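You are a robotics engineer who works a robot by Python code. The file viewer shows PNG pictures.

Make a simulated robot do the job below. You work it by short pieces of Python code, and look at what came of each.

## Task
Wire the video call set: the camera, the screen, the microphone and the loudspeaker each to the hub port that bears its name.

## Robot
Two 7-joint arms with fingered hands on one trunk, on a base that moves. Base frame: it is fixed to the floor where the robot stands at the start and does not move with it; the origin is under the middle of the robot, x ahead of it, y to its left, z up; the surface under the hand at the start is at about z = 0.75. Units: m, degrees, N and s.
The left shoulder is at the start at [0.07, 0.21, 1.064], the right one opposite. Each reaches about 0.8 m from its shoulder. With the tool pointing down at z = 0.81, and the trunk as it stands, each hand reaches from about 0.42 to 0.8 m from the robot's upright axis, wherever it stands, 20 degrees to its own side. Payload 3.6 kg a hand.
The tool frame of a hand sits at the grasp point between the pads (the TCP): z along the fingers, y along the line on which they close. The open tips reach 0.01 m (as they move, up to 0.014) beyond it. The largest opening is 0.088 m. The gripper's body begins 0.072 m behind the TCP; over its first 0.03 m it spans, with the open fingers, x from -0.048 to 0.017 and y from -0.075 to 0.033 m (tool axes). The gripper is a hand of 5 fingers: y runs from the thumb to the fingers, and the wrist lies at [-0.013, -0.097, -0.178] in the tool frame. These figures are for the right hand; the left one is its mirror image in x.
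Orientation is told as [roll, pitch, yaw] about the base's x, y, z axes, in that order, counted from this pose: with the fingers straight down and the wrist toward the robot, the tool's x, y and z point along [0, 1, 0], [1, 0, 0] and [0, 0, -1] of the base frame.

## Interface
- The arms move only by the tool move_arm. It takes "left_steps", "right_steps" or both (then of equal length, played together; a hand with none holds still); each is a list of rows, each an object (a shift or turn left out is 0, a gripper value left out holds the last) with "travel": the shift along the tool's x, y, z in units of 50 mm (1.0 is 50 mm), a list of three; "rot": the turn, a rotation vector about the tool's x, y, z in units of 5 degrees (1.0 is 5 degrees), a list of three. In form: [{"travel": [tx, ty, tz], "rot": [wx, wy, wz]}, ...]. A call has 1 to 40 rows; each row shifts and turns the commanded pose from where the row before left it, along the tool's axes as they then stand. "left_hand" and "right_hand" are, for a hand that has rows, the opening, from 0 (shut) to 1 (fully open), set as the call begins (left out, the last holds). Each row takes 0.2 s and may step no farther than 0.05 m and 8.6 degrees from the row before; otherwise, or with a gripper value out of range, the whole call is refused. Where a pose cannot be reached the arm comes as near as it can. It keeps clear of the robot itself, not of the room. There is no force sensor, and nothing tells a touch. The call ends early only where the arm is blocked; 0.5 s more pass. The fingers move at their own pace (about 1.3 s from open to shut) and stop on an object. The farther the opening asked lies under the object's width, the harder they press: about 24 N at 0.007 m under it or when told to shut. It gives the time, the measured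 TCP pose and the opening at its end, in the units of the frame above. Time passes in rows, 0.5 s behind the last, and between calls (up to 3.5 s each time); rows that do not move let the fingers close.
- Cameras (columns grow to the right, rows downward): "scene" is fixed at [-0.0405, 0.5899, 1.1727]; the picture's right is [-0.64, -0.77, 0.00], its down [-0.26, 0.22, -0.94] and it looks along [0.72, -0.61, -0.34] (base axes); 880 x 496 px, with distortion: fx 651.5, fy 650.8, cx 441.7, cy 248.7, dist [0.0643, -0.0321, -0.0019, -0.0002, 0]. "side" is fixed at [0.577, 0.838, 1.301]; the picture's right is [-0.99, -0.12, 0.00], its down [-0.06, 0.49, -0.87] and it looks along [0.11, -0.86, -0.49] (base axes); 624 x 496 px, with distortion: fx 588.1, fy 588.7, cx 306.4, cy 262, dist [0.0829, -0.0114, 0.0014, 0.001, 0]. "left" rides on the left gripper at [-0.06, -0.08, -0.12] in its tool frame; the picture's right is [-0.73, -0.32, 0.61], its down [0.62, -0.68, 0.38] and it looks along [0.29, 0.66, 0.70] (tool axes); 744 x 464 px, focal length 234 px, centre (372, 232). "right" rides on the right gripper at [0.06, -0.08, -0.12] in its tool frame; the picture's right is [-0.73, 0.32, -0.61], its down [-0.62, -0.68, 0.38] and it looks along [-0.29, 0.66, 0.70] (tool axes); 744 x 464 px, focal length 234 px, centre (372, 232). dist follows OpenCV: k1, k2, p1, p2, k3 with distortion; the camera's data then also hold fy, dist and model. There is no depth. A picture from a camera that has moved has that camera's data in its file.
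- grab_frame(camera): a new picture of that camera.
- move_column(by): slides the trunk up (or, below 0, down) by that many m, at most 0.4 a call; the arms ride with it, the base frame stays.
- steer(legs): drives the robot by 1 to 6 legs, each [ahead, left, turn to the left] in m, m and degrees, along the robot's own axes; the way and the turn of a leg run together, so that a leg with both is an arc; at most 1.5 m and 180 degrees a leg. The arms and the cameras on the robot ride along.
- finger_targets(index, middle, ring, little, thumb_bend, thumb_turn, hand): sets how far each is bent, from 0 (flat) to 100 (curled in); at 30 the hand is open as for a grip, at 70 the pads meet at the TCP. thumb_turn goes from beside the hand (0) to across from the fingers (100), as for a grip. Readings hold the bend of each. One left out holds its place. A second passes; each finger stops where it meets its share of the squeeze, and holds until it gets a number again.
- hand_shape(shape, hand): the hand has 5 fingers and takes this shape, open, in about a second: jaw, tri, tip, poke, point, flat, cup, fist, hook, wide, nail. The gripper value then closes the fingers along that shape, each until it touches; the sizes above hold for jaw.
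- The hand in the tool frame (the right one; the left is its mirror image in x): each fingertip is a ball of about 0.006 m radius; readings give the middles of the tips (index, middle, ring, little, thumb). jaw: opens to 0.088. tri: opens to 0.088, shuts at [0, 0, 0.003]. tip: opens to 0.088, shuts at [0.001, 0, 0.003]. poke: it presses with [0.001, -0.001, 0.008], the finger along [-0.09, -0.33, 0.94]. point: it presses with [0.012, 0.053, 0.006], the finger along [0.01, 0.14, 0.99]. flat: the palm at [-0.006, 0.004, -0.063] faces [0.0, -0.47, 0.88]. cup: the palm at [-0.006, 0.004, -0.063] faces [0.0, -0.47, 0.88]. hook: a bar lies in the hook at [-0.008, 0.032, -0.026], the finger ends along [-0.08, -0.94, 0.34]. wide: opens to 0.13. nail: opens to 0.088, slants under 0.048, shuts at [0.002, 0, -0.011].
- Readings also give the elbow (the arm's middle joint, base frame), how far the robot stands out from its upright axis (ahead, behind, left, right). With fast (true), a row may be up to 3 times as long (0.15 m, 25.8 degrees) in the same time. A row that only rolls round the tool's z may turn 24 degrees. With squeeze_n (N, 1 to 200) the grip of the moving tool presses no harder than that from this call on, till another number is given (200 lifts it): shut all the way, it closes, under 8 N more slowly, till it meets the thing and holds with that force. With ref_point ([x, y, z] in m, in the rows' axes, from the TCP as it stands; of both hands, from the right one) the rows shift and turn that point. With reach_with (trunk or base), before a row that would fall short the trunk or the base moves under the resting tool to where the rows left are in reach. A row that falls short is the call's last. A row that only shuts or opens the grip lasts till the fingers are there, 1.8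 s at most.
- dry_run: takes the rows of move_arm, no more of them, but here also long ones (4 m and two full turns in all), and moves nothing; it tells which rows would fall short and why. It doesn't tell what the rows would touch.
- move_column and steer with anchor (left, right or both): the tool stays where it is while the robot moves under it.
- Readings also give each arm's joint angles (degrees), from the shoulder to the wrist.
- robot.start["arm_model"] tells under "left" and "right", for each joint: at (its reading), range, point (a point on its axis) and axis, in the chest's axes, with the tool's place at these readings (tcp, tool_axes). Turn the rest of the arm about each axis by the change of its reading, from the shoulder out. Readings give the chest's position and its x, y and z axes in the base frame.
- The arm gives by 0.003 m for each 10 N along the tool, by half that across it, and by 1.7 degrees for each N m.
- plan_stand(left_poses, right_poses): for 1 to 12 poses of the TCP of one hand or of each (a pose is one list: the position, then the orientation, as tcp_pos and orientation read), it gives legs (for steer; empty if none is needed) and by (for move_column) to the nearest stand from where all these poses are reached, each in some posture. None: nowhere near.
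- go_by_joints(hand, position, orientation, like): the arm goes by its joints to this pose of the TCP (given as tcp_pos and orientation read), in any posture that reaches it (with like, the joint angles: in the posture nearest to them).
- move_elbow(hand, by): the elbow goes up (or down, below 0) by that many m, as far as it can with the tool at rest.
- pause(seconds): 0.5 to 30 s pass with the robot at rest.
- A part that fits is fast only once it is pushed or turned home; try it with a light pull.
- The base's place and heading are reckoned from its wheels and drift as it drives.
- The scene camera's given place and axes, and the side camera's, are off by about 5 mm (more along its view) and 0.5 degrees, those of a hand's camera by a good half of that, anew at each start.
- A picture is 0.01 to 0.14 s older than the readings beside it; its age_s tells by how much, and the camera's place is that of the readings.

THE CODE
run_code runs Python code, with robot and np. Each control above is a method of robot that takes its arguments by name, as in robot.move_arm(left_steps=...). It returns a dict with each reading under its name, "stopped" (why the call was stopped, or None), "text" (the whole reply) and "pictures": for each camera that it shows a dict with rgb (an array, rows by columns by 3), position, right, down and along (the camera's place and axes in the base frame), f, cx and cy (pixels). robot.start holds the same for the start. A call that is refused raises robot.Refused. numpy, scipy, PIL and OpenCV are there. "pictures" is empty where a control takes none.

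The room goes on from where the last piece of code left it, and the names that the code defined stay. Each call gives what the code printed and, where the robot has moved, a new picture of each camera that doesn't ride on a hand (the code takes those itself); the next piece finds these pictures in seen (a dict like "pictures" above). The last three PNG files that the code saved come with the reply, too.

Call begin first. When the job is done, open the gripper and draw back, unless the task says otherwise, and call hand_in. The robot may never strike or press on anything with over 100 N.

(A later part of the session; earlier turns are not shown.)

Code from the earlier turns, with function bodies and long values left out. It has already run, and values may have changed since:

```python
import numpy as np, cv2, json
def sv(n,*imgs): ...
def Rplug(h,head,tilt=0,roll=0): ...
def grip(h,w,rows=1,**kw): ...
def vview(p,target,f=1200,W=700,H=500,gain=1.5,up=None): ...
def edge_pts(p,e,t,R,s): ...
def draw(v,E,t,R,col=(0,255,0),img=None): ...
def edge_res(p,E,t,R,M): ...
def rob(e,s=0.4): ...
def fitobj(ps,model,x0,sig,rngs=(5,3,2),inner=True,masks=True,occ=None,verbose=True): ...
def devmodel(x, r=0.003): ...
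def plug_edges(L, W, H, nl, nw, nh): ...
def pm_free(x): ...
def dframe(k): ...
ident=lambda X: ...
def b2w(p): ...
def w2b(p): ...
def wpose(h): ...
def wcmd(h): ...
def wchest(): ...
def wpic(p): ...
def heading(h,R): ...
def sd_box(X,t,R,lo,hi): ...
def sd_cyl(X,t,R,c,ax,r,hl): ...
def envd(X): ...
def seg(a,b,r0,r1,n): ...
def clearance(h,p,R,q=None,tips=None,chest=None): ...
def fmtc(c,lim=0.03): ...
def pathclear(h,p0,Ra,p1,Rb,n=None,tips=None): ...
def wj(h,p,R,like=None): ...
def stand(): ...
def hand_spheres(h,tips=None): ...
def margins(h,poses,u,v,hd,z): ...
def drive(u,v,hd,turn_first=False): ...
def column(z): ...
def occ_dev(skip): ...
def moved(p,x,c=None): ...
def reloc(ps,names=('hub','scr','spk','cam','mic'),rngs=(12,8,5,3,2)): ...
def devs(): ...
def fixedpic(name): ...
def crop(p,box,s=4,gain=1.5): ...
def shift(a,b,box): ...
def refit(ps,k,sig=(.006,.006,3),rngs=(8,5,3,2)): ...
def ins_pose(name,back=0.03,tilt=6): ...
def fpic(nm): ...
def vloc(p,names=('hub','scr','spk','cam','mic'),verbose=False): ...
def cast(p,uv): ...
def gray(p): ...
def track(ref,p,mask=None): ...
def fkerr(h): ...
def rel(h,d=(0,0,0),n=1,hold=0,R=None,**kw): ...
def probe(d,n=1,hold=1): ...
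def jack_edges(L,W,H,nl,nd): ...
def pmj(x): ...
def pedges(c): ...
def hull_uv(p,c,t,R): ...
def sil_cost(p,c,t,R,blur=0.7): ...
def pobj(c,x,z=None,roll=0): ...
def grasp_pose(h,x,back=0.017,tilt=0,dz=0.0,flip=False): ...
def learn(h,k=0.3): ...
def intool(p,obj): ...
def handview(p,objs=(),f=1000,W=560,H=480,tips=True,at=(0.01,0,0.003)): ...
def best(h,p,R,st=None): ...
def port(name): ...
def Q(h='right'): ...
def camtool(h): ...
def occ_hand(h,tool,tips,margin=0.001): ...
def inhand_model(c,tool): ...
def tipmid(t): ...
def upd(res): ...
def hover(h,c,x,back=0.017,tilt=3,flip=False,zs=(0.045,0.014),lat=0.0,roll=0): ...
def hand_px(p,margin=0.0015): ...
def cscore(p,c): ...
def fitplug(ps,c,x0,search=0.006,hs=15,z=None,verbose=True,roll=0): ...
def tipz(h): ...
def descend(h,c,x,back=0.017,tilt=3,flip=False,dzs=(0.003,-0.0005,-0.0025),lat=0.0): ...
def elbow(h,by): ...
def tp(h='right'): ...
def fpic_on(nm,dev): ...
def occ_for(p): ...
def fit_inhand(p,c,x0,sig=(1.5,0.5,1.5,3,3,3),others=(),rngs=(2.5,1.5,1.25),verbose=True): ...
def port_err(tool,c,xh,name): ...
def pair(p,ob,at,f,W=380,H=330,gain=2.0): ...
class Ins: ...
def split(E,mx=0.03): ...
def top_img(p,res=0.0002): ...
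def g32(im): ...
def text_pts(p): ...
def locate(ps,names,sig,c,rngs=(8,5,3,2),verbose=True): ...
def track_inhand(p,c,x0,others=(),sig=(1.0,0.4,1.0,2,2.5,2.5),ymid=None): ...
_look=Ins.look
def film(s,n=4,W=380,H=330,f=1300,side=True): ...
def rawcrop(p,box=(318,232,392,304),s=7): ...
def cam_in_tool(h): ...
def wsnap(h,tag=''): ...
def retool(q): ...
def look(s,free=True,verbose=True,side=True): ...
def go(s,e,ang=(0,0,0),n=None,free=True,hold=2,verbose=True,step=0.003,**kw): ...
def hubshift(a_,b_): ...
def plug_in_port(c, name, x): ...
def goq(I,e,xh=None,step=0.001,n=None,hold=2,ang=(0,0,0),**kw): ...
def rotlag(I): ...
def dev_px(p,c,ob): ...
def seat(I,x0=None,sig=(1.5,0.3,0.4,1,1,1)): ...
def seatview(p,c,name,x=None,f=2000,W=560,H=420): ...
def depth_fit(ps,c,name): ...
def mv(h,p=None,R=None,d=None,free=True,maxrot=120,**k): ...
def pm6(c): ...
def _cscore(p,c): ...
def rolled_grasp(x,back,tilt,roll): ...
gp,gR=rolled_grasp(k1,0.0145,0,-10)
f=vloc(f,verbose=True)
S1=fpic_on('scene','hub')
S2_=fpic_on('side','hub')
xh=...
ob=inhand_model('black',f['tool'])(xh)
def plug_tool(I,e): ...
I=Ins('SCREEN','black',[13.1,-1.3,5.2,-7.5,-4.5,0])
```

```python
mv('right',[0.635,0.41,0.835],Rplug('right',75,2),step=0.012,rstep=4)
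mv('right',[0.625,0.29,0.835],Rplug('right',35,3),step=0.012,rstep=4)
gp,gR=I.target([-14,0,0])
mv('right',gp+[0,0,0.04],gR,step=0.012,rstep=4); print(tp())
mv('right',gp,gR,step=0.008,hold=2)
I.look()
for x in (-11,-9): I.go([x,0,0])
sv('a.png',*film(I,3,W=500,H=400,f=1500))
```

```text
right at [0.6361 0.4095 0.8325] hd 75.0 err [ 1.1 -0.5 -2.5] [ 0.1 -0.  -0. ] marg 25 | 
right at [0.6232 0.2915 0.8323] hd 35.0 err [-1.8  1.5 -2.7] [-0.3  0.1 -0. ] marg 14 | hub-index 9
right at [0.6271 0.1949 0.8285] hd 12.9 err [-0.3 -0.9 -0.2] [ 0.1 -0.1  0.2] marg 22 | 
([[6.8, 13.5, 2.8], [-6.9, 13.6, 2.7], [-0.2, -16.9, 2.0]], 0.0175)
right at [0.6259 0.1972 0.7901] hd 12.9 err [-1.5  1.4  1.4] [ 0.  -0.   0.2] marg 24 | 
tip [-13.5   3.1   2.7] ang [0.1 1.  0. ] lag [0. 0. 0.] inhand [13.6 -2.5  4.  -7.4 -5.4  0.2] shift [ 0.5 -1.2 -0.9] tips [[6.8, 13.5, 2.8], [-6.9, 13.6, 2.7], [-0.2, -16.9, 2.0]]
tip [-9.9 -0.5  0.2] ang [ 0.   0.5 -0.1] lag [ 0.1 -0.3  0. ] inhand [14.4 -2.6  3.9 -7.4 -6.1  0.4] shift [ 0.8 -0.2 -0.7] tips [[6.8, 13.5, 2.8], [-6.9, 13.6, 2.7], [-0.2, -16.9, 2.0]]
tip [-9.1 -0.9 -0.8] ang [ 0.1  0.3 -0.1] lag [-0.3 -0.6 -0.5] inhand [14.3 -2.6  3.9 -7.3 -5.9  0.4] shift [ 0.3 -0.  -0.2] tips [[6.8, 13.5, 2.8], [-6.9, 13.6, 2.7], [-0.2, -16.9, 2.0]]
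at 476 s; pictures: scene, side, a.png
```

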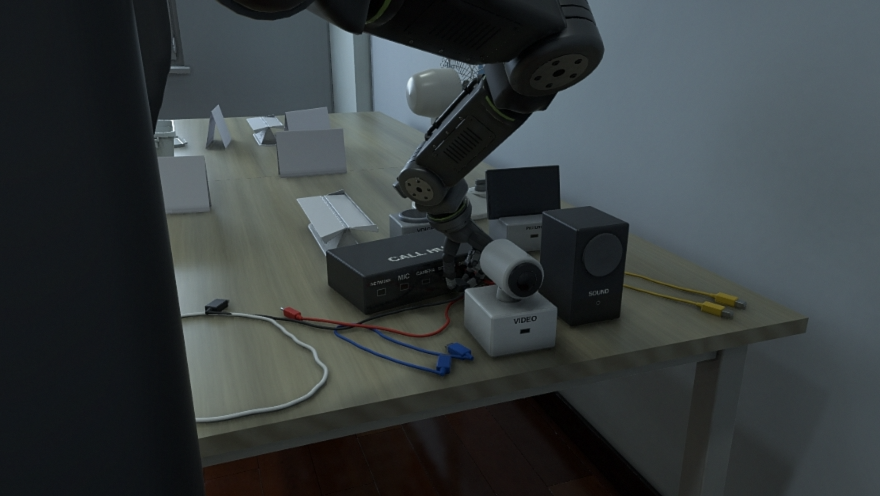

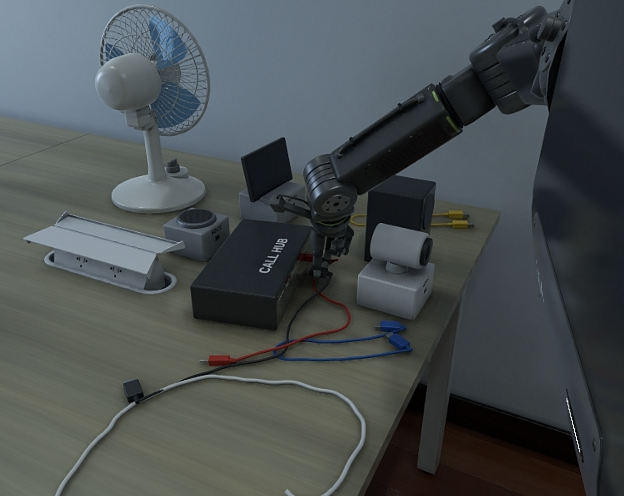

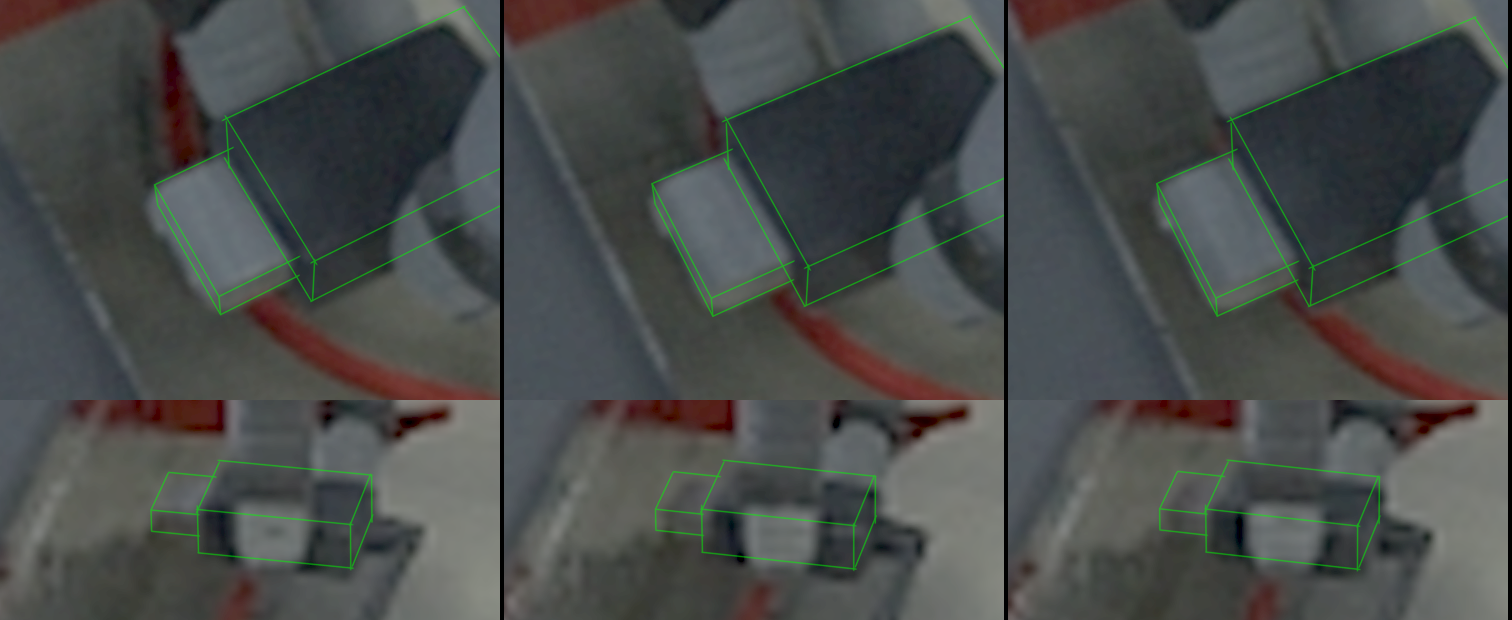

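```python
import inspect
I.ys=[-0.8]*4
for i in range(2): I.look()
sv('a.png',*film(I,2,W=560,H=480,f=1900))
sv('b.png',I.p['rgb'])
sv('c.png',I.side['rgb'])
```

```text
tip [-8.9 -1.4 -1.7] ang [ 0.1 -0.8  0.3] lag [-0.2 -0.4 -0.4] inhand [14.4 -1.9  5.  -7.2 -4.8 -0.2] shift [0.3 1.  1. ] tips [[6.8, 13.5, 2.8], [-6.9, 13.6, 2.7], [-0.2, -16.9, 2.0]]
tip [-8.7 -1.3 -1.6] ang [ 0.3 -0.7  0.3] lag [-0.2 -0.3 -0.3] inhand [14.6 -2.   4.9 -7.  -5.  -0.3] shift [0.3 0.5 0.4] tips [[6.8, 13.5, 2.8], [-6.9, 13.6, 2.7], [-0.2, -16.9, 2.0]]
at 476 s; pictures: a.png, b.png, c.png
```

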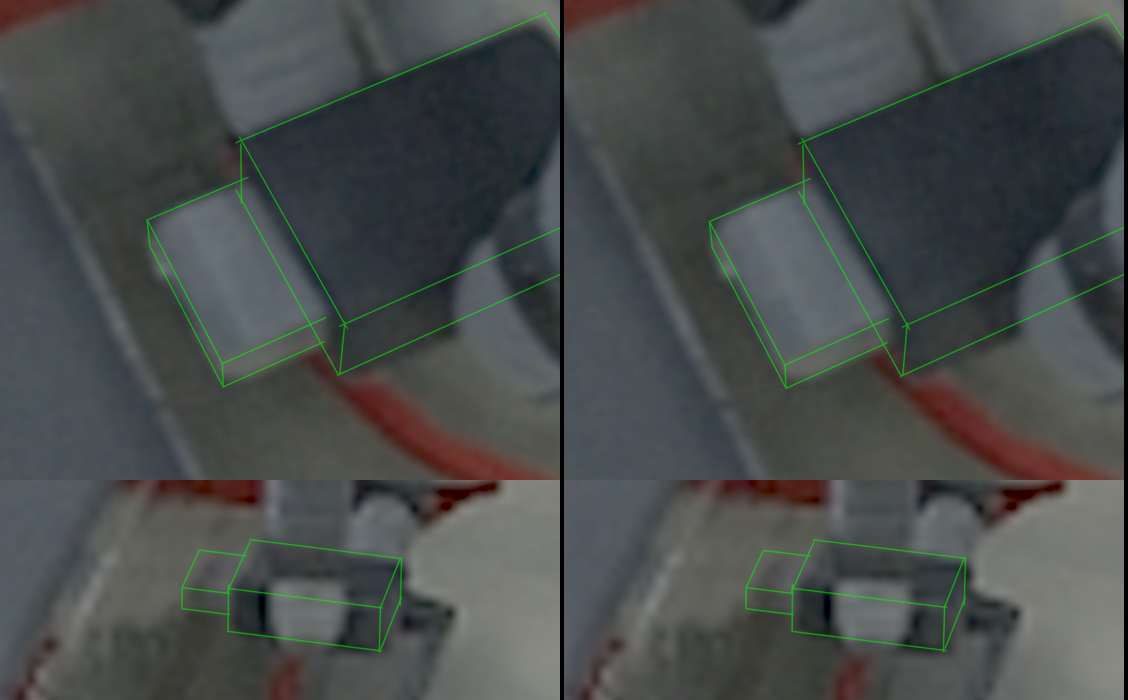

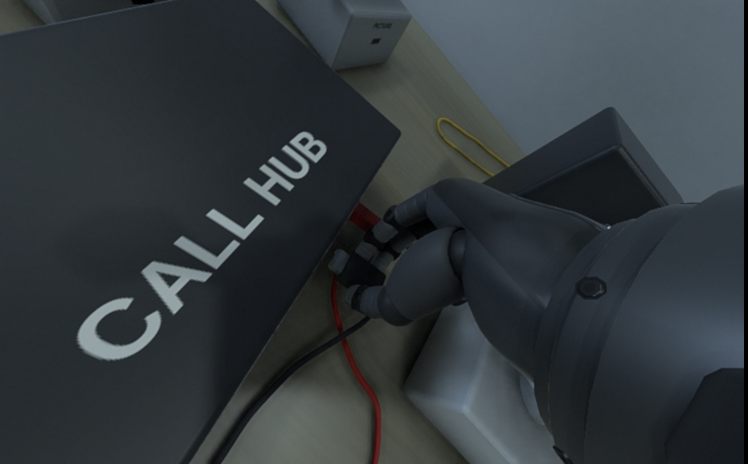

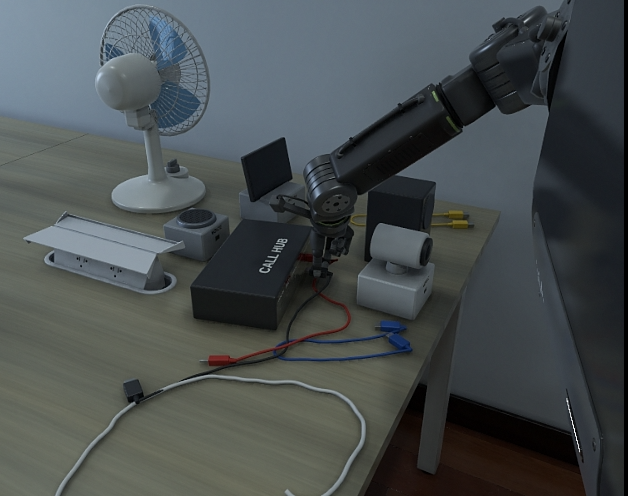

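```python
I.go([-6,0,0]); I.go([-3.5,0,0]); I.go([-2,0,0])
sv('a.png',*film(I,3))
```

```text
tip [-5.5 -0.3  0.1] ang [-0.2  0.2 -0.3] lag [-0.  -0.2  0.1] inhand [14.9 -2.1  4.8 -7.2 -5.5 -0. ] shift [ 0.5  0.1 -0.4] tips [[6.8, 13.5, 2.8], [-6.9, 13.6, 2.7], [-0.2, -16.9, 2.0]]
tip [-3.1  0.7  0.5] ang [-0.3  0.5 -0.4] lag [-0.3  0.7  0.2] inhand [15.5 -2.3  4.5 -7.3 -5.8  0.1] shift [ 0.8 -0.3 -0.5] tips [[6.8, 13.5, 2.8], [-6.9, 13.6, 2.7], [-0.2, -16.9, 2.0]]
tip [-1.6  1.6  0. ] ang [-0.1  0.4 -0. ] lag [-0.   1.2 -0.2] inhand [15.6 -2.5  4.3 -7.4 -5.9  0.2] shift [ 0.6 -0.3 -0.4] tips [[6.8, 13.5, 2.8], [-6.9, 13.6, 2.7], [-0.2, -16.9, 2.0]]
at 479 s; pictures: scene, side, a.png
```

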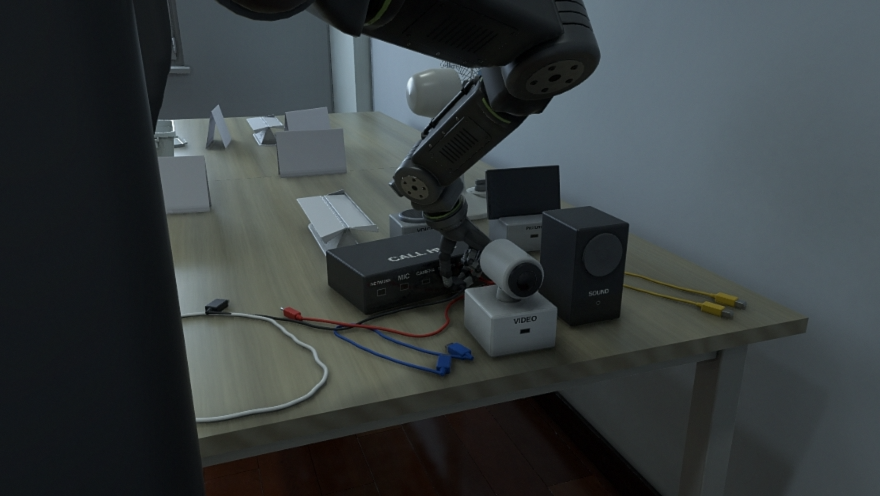

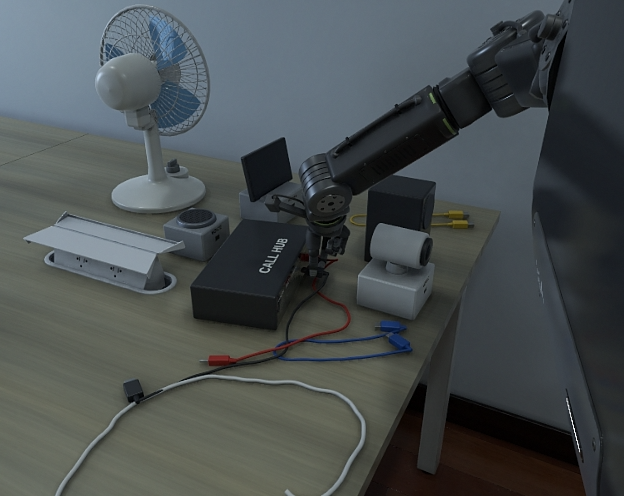

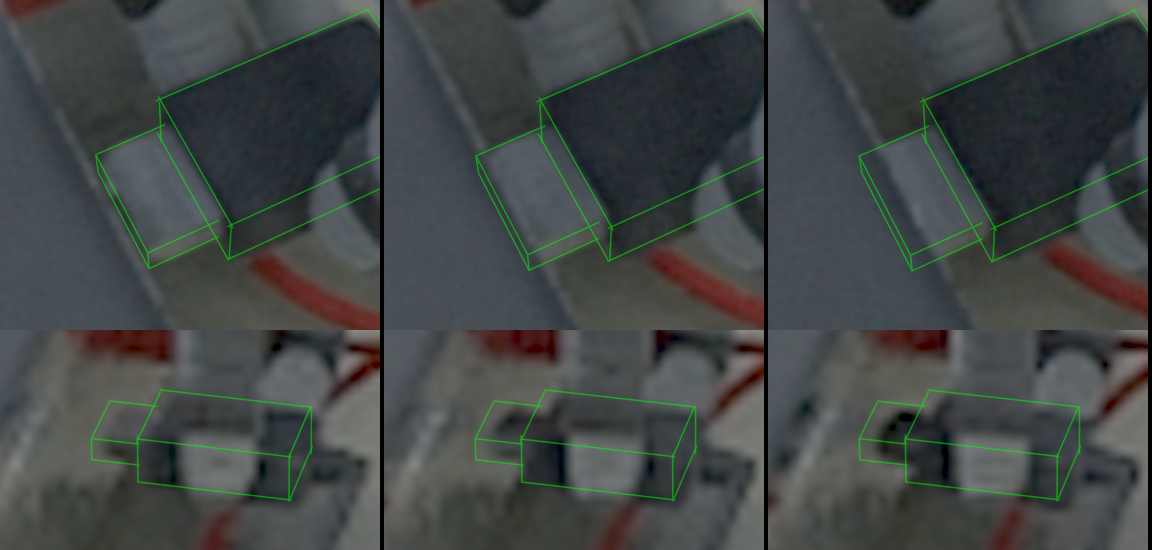

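```python
def gol(I,e,free=True,**k):
    goq(I,e,**k); q=_look(I,free,True); I.hist.append((q,I.xh.copy(),fpic_on('side',I.dev))); return q
I.xh=np.array([14.6,-1.8,5.1,-7.1,-5.0,0.])
gol(I,[-2,0,0],n=1); gol(I,[-1.2,0,0],n=1)
sv('a.png',*film(I,2))
```

```text
tip [-2.64  0.98  0.04] ang [-0.2 -0.2  0. ] lag [-0.5  0.7 -0. ] vis-read [0.5 0.9 0.2] tips [[6.8, 13.5, 2.8], [-6.9, 13.6, 2.7], [-0.2, -16.9, 2.0]]
tip [-1.35  0.93  0.16] ang [-0.1 -0.2  0. ] lag [-0.1  0.7  0.1] vis-read [0.6 0.6 0.2] tips [[6.8, 13.5, 2.8], [-6.9, 13.6, 2.7], [-0.2, -16.9, 2.0]]
at 480 s; pictures: scene, side, a.png
```

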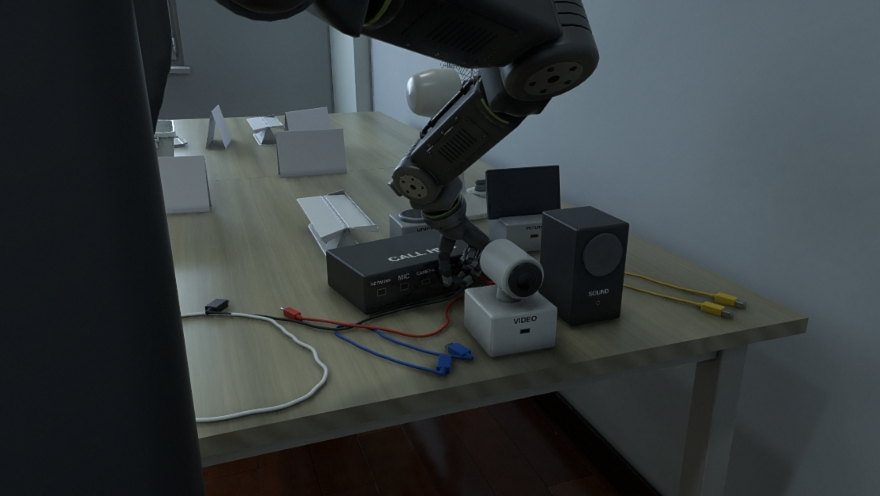

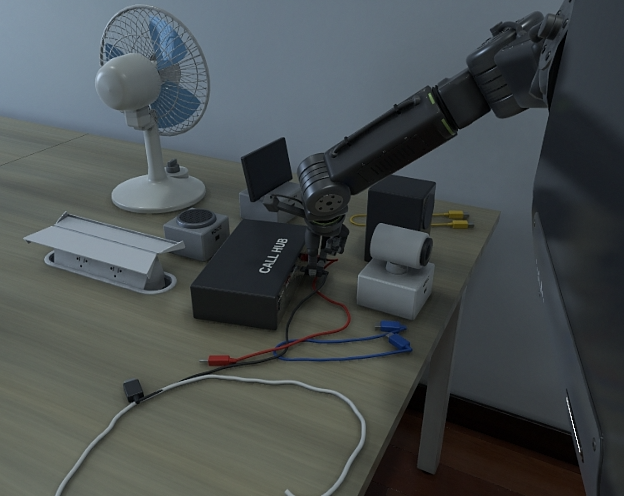

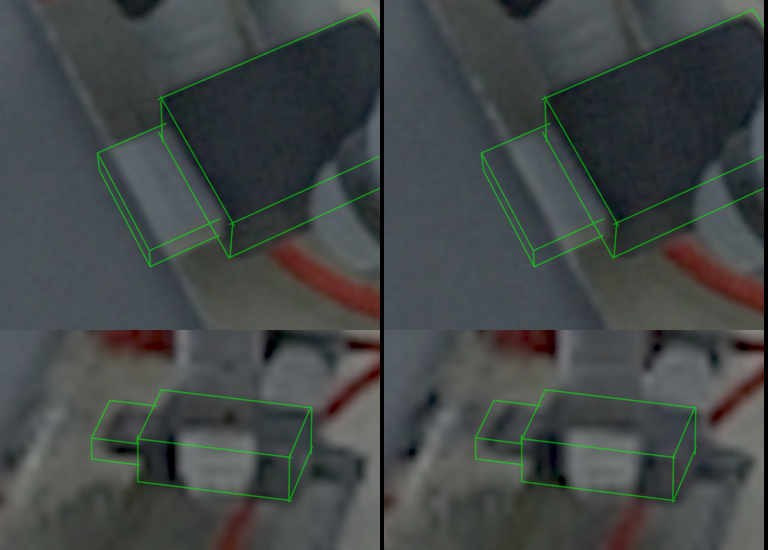

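```python
I.B=I.B[-3:]
gol(I,[-0.8,0,0],n=1)
if abs(I.e[1])<0.7 and abs(I.e[2])<0.7:
    gol(I,[4,0,0],free=False,step=0.0007)
sv('a.png',*film(I,3))
```

```text
tip [-0.41 -0.55 -0.51] ang [-0.1 -0.2 -0. ] lag [ 0.3 -0.4 -0.4] vis-read [ 0.8  1.  -0.2] tips [[6.8, 13.5, 2.8], [-8.2, 12.4, 3.2], [-0.2, -16.9, 2.0]]
tip [ 3.63 -1.06  1.25] ang [ 0.1  0.3 -0.1] lag [-0.4 -1.   1.4] vis-read [ 0.8  0.5 -0.4] tips [[6.8, 13.5, 2.8], [-8.2, 12.4, 3.2], [-1.3, -16.1, 1.6]]
at 483 s; pictures: scene, side, a.png
```

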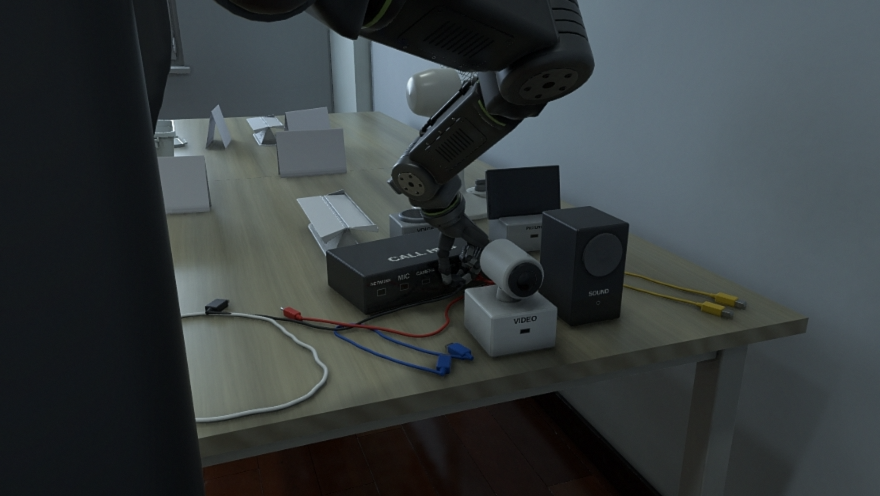

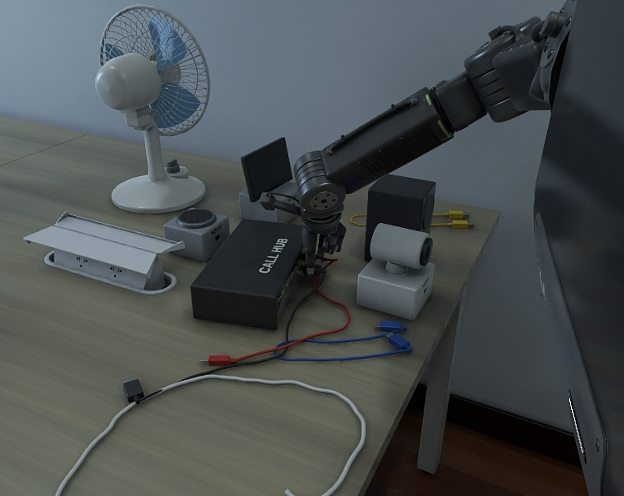

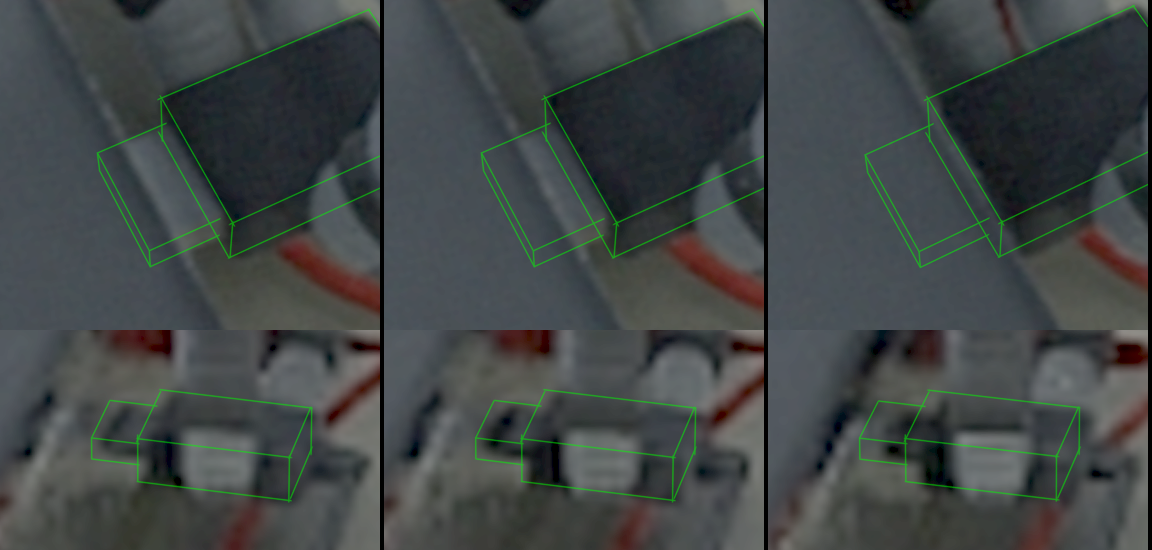

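```python
gol(I,[6.5,0,0],free=False,step=0.001)
gol(I,[9,0,0],free=False,step=0.001)
sv('a.png',*film(I,3))
sv('b.png',rawcrop(I.p))
```

```text
tip [ 4.24 -0.99  1.55] ang [ 0.1  0.4 -0.1] lag [-2.2 -0.9  1.7] vis-read [0.7 1.7 0.2] tips [[6.8, 13.5, 2.8], [-8.2, 12.4, 3.2], [-1.3, -16.1, 1.6]]
tip [ 5.14 -0.76  1.08] ang [ 0.   0.4 -0.1] lag [-3.8 -0.7  1.3] vis-read [-0.1  0.9 -0.2] tips [[6.8, 13.5, 2.8], [-8.2, 12.4, 3.2], [-1.3, -16.1, 1.6]]
at 485 s; pictures: scene, side, a.png, b.png
```

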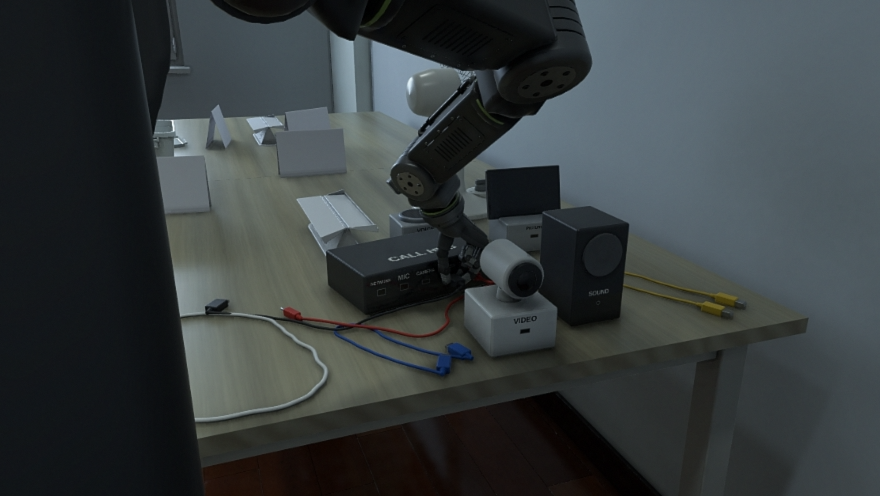

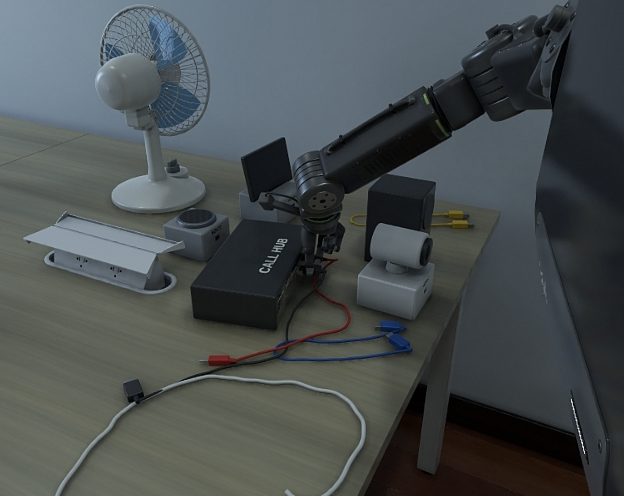

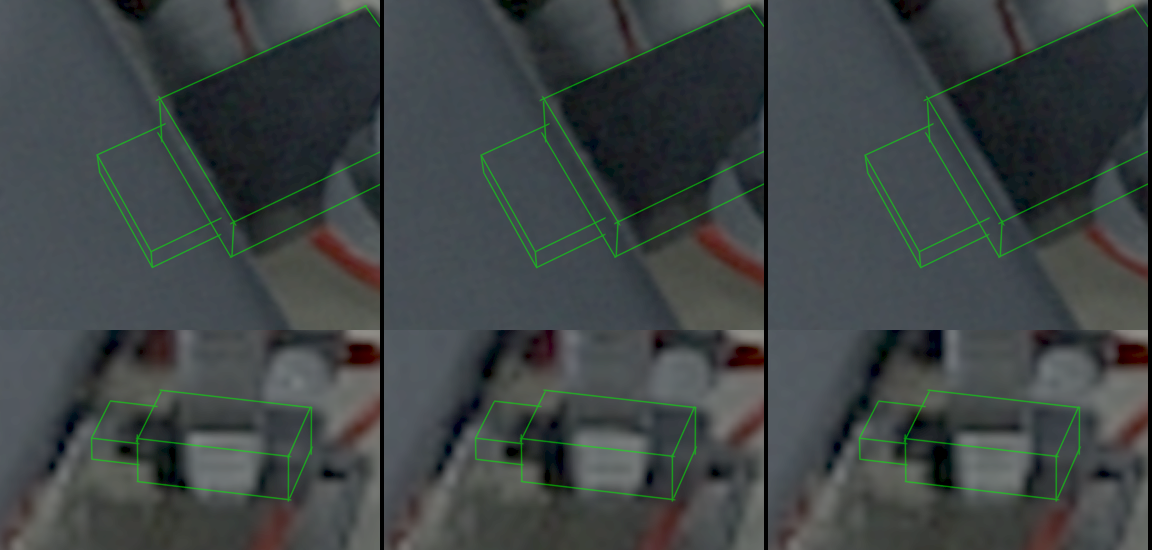

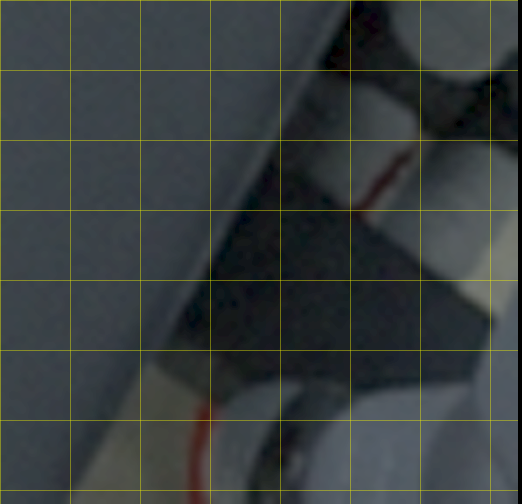

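```python
print(I.clear())
t_,R_=I.p['tool']; print(fmtc(clearance('right',t_,R_,Q()),0.02))
sv('a.png',vview(I.p,t_+R_@[0.008,0,-0.01],600,760,640,2.0)['rgb'])
sv('b.png',vview(I.hist[-1][2],t_+[0,0,0.01],3500,700,600,2.0)['rgb'],vview(fpic('scene'),t_+[0,0,0.01],3500,500,600,2.0)['rgb'])
```

```text
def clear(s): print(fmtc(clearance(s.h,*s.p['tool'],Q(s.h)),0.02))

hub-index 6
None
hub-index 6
at 485 s; pictures: a.png, b.png
```

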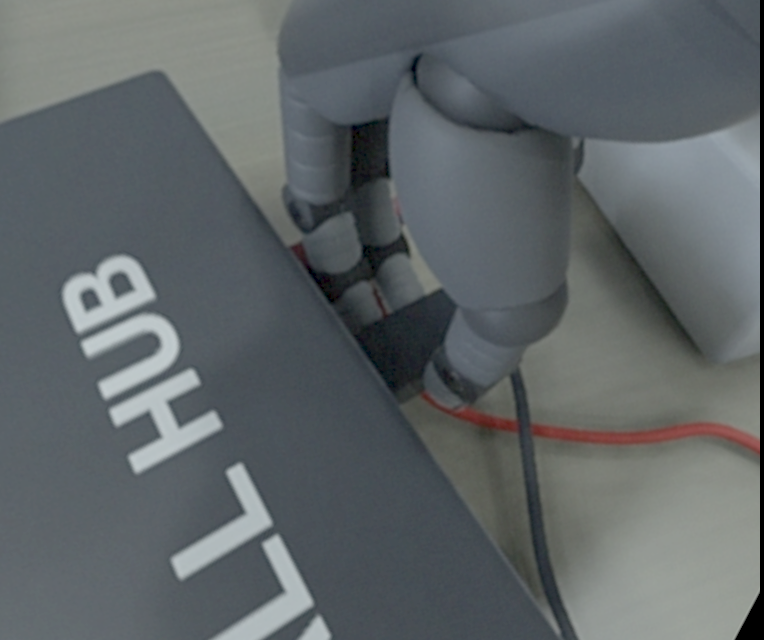

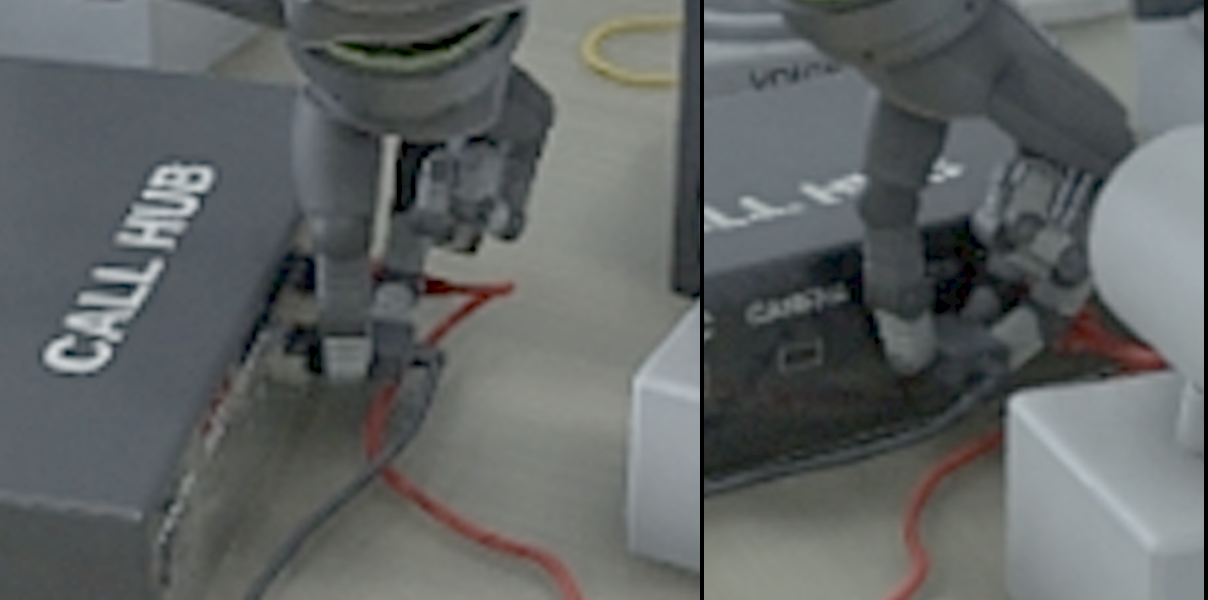

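```python
I.trim=np.array([0,-0.7,1.0])
gol(I,[6,0,0],free=False,n=2)
grip('right',0,squeeze_n=16)
s0=fpic('side')
for x_ in (8.5,10.5,12):
    gol(I,[x_,0,0],free=False,n=2)
    if I.lag[0]<-6: break
print(hubshift(s0,fpic('side')))
sv('a.png',*film(I,3))
```

```text
tip [ 4.59 -0.77  1.74] ang [ 0.1  0.3 -0.1] lag [-1.4 -0.1  0.9] vis-read [ 1.1  0.3 -0.4] tips [[6.8, 13.5, 2.8], [-7.6, 13.2, 2.5], [-1.5, -16.8, 1.8]]
right width 0.016 bend [64.0, 65.0, 100.0, 100.0, 61.0, 100.0] 
   tips mm [[6.5, 11.6, 2.8], [-7.2, 12.6, 2.4], [-21.9, -4.1, -55.4], [-31.9, -4.4, -59.8], [-1.5, -16.8, 1.8]]
tip [ 5.54 -0.83  2.42] ang [ 0.2  0.4 -0. ] lag [-2.9 -0.1  1.6] vis-read [ 1.3  0.5 -0.4] tips [[6.5, 11.6, 2.8], [-7.8, 12.4, 1.8], [-1.5, -16.8, 1.8]]
tip [ 6.85 -1.38  3.02] ang [ 0.   0.6 -0. ] lag [-3.6 -0.7  2.3] vis-read [ 0.5  2.2 -0.4] tips [[6.5, 11.6, 2.8], [-7.8, 12.4, 1.8], [-2.3, -15.9, 2.9]]
tip [ 7.53 -1.68  2.46] ang [-0.1  0.6 -0.1] lag [-4.4 -0.9  1.7] vis-read [ 0.9  0.6 -0.8] tips [[6.5, 11.6, 2.8], [-7.8, 12.4, 1.8], [-2.3, -15.9, 2.9]]
(array([0.02, 0.02], dtype=float32), array([-0.03, -0.01], dtype=float32))
at 490 s; pictures: scene, side, a.png
```

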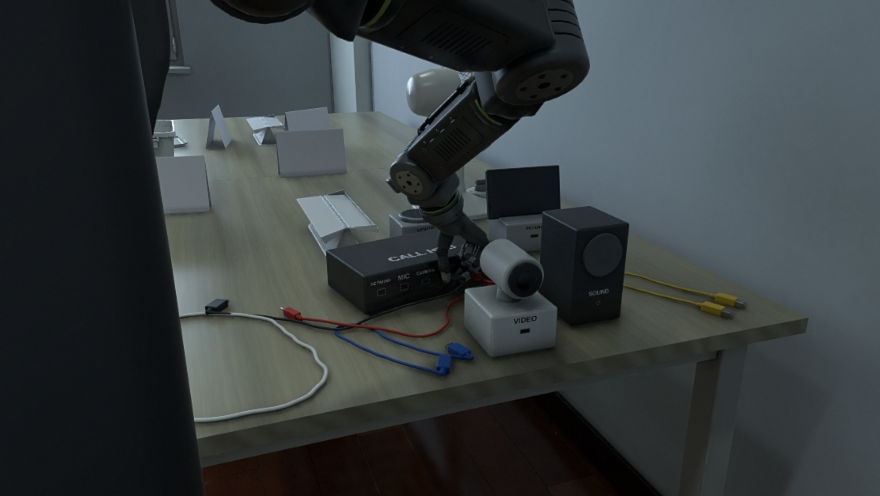

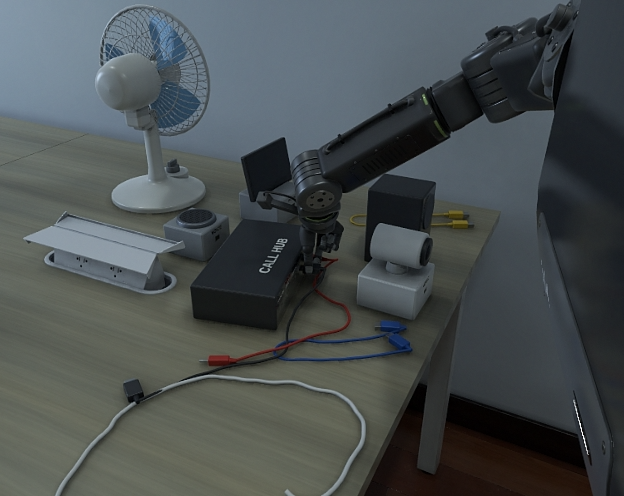

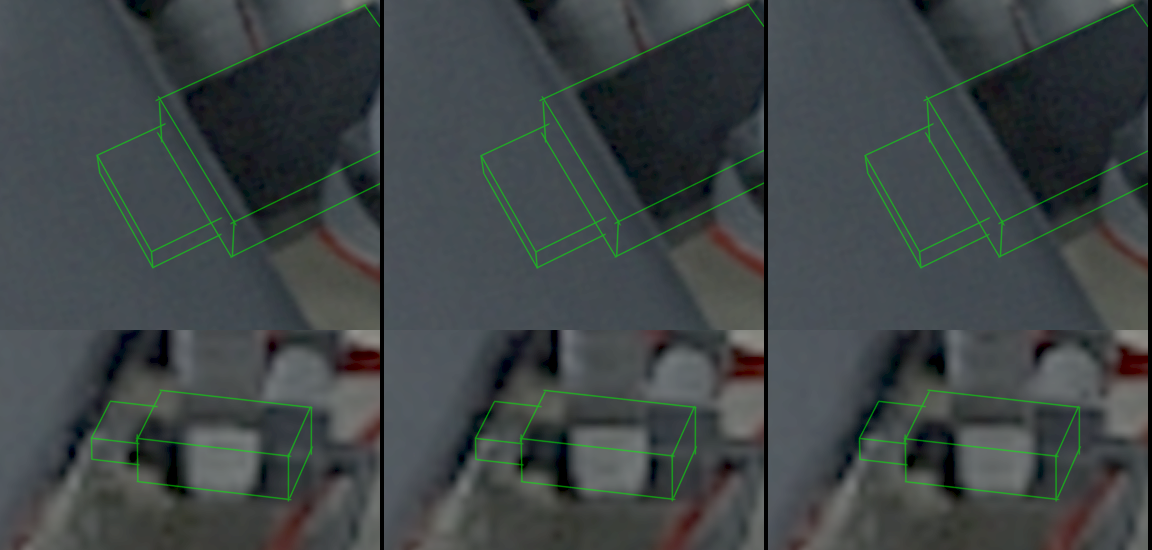

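```python
def portfilm(I,d,n=1,f=1100,W=520,H=440):
    ims=[]
    for q,xh,sd_ in I.hist[-n:]:
        ob=plug_in_port(I.c,I.name,[d,0,0,0,0,0]); at=ob[1]-ob[2]@[0.016,0,0]; col=[]
        for p_,ff,HH in ((q,f,H),(sd_,4500,260)):
            v=vview(p_,at,ff,W,HH,2.2); raw=v['rgb'].copy(); draw(v,*ob); col.append(cv2.addWeighted(raw,0.55,v['rgb'],0.45,0))
        ims.append(np.vstack(col))
    return ims
ims=portfilm(I,9,7,W=400,H=380,f=1000)
sv('a.png',ims[0],ims[2],ims[6])
```

```text
at 490 s; pictures: a.png
```

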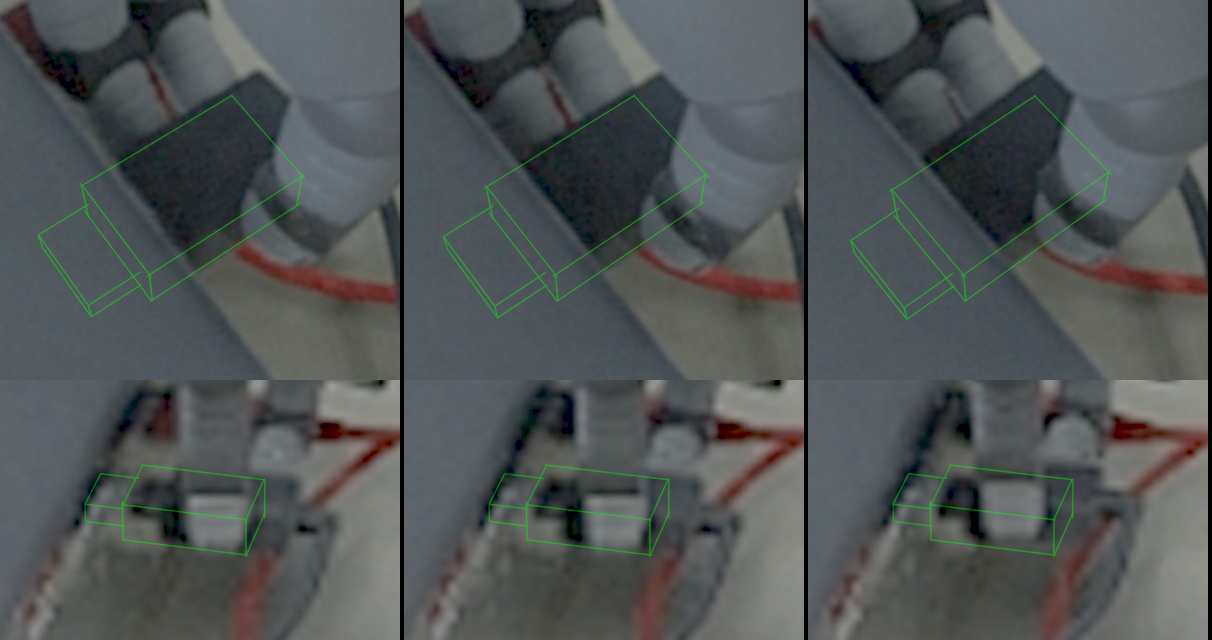

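```python
I.trim=np.zeros(3)
gol(I,[8,0,0],free=False,n=2)
gol(I,[10.5,0.4,-1.2],free=False,n=2)
gol(I,[12.5,0.6,-1.8],free=False,n=2)
print(hubshift(s0,fpic('side')))
sv('a.png',*portfilm(I,9,3,W=400,H=380,f=1000))
```

```text
tip [ 6.19 -1.12  1.52] ang [-0.1  0.4  0.1] lag [-1.8 -1.1  1.7] vis-read [ 0.8  0.6 -0.4] tips [[6.8, 12.2, 3.4], [-7.8, 13.1, 2.5], [-0.8, -16.3, 1.5]]
tip [ 7.13 -0.58  1.18] ang [-0.2  0.5 -0.1] lag [-3.3 -0.9  2.6] vis-read [ 1.5 -0.  -0.6] tips [[6.8, 12.2, 3.4], [-8.1, 11.8, 1.7], [-0.8, -16.3, 1.5]]
tip [ 8.3  -0.55  1.21] ang [-0.2  0.6 -0.1] lag [-4.2 -1.1  3.3] vis-read [ 1.5  0.9 -0.7] tips [[6.8, 12.2, 3.4], [-8.1, 11.8, 1.7], [-0.8, -16.3, 1.5]]
(array([-0.04, -0.02], dtype=float32), array([-0.03, -0.  ], dtype=float32))
at 492 s; pictures: scene, side, a.png
```

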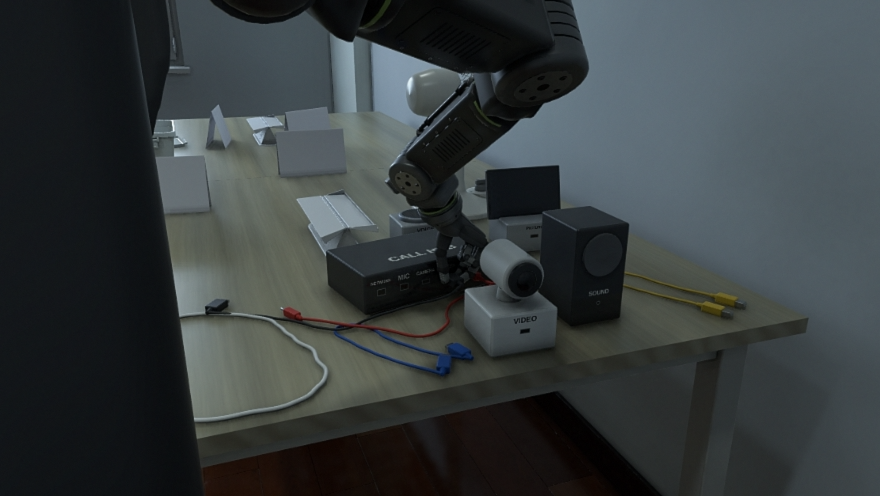

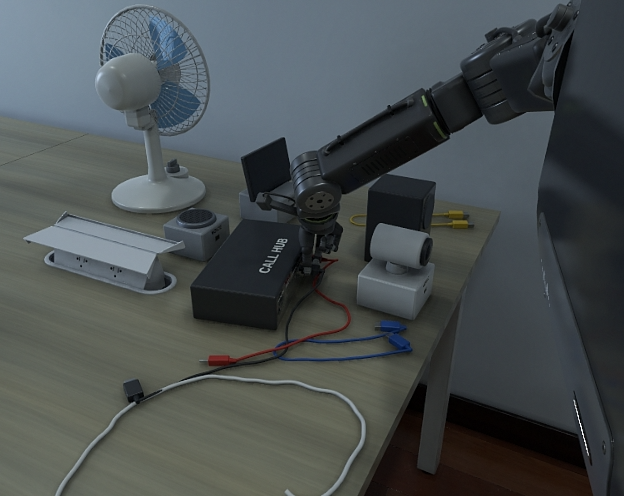

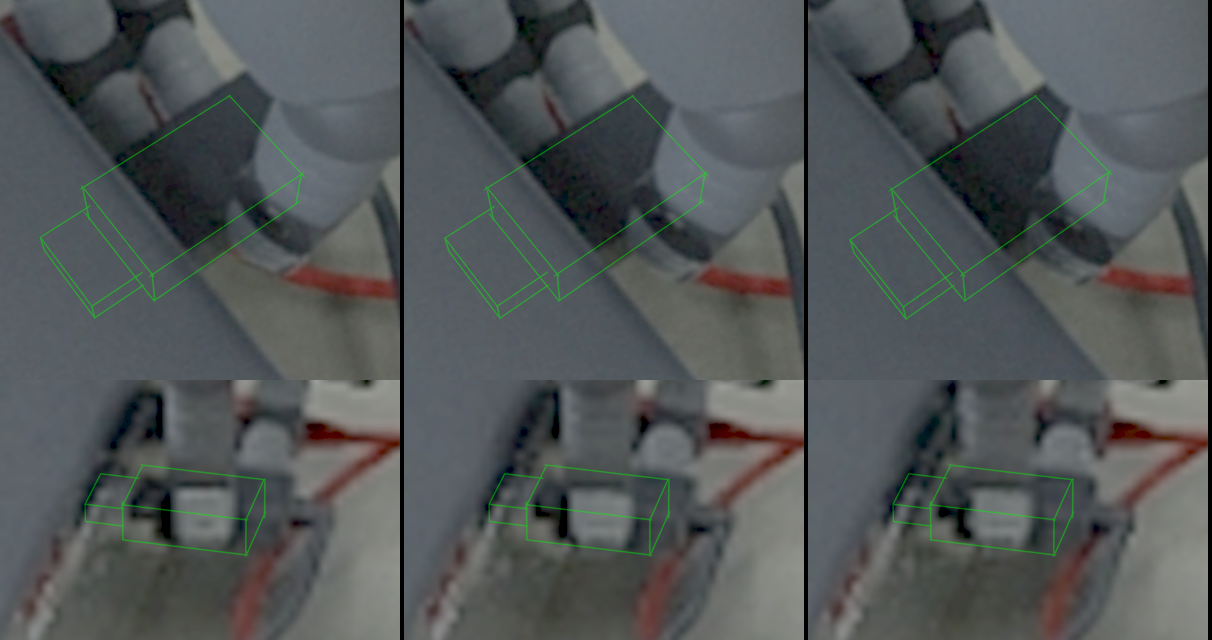

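```python
gol(I,[7.5,-0.3,0.8],free=False,n=2)
grip('right',0.027)
gol(I,[7.4,-0.3,0.7],free=False,n=1)
sv('a.png',*portfilm(I,5.5,2,W=500,H=420,f=1200))
```

```text
tip [ 7.61 -0.55  1.96] ang [0.1 0.4 0.1] lag [ 0.1 -0.3  1.3] vis-read [ 1.4  1.1 -0. ] tips [[6.8, 12.2, 3.4], [-8.1, 11.8, 1.7], [0.5, -16.1, 1.4]]
right width 0.0288 bend [60.0, 62.0, 100.0, 100.0, 57.0, 100.0] 
   tips mm [[6.8, 18.2, 2.6], [-7.3, 15.9, 1.7], [-21.9, -4.1, -55.4], [-31.9, -4.4, -59.8], [0.5, -21.9, 1.4]]
tip [9.68 1.24 3.45] ang [ 0.1  0.2 -0.1] lag [2.3 1.6 2.8] vis-read [ 0.4  0.2 -0. ] tips [[6.8, 18.2, 2.6], [-8.2, 16.6, 2.9], [0.5, -21.9, 1.4]]
at 496 s; pictures: scene, side, a.png
```

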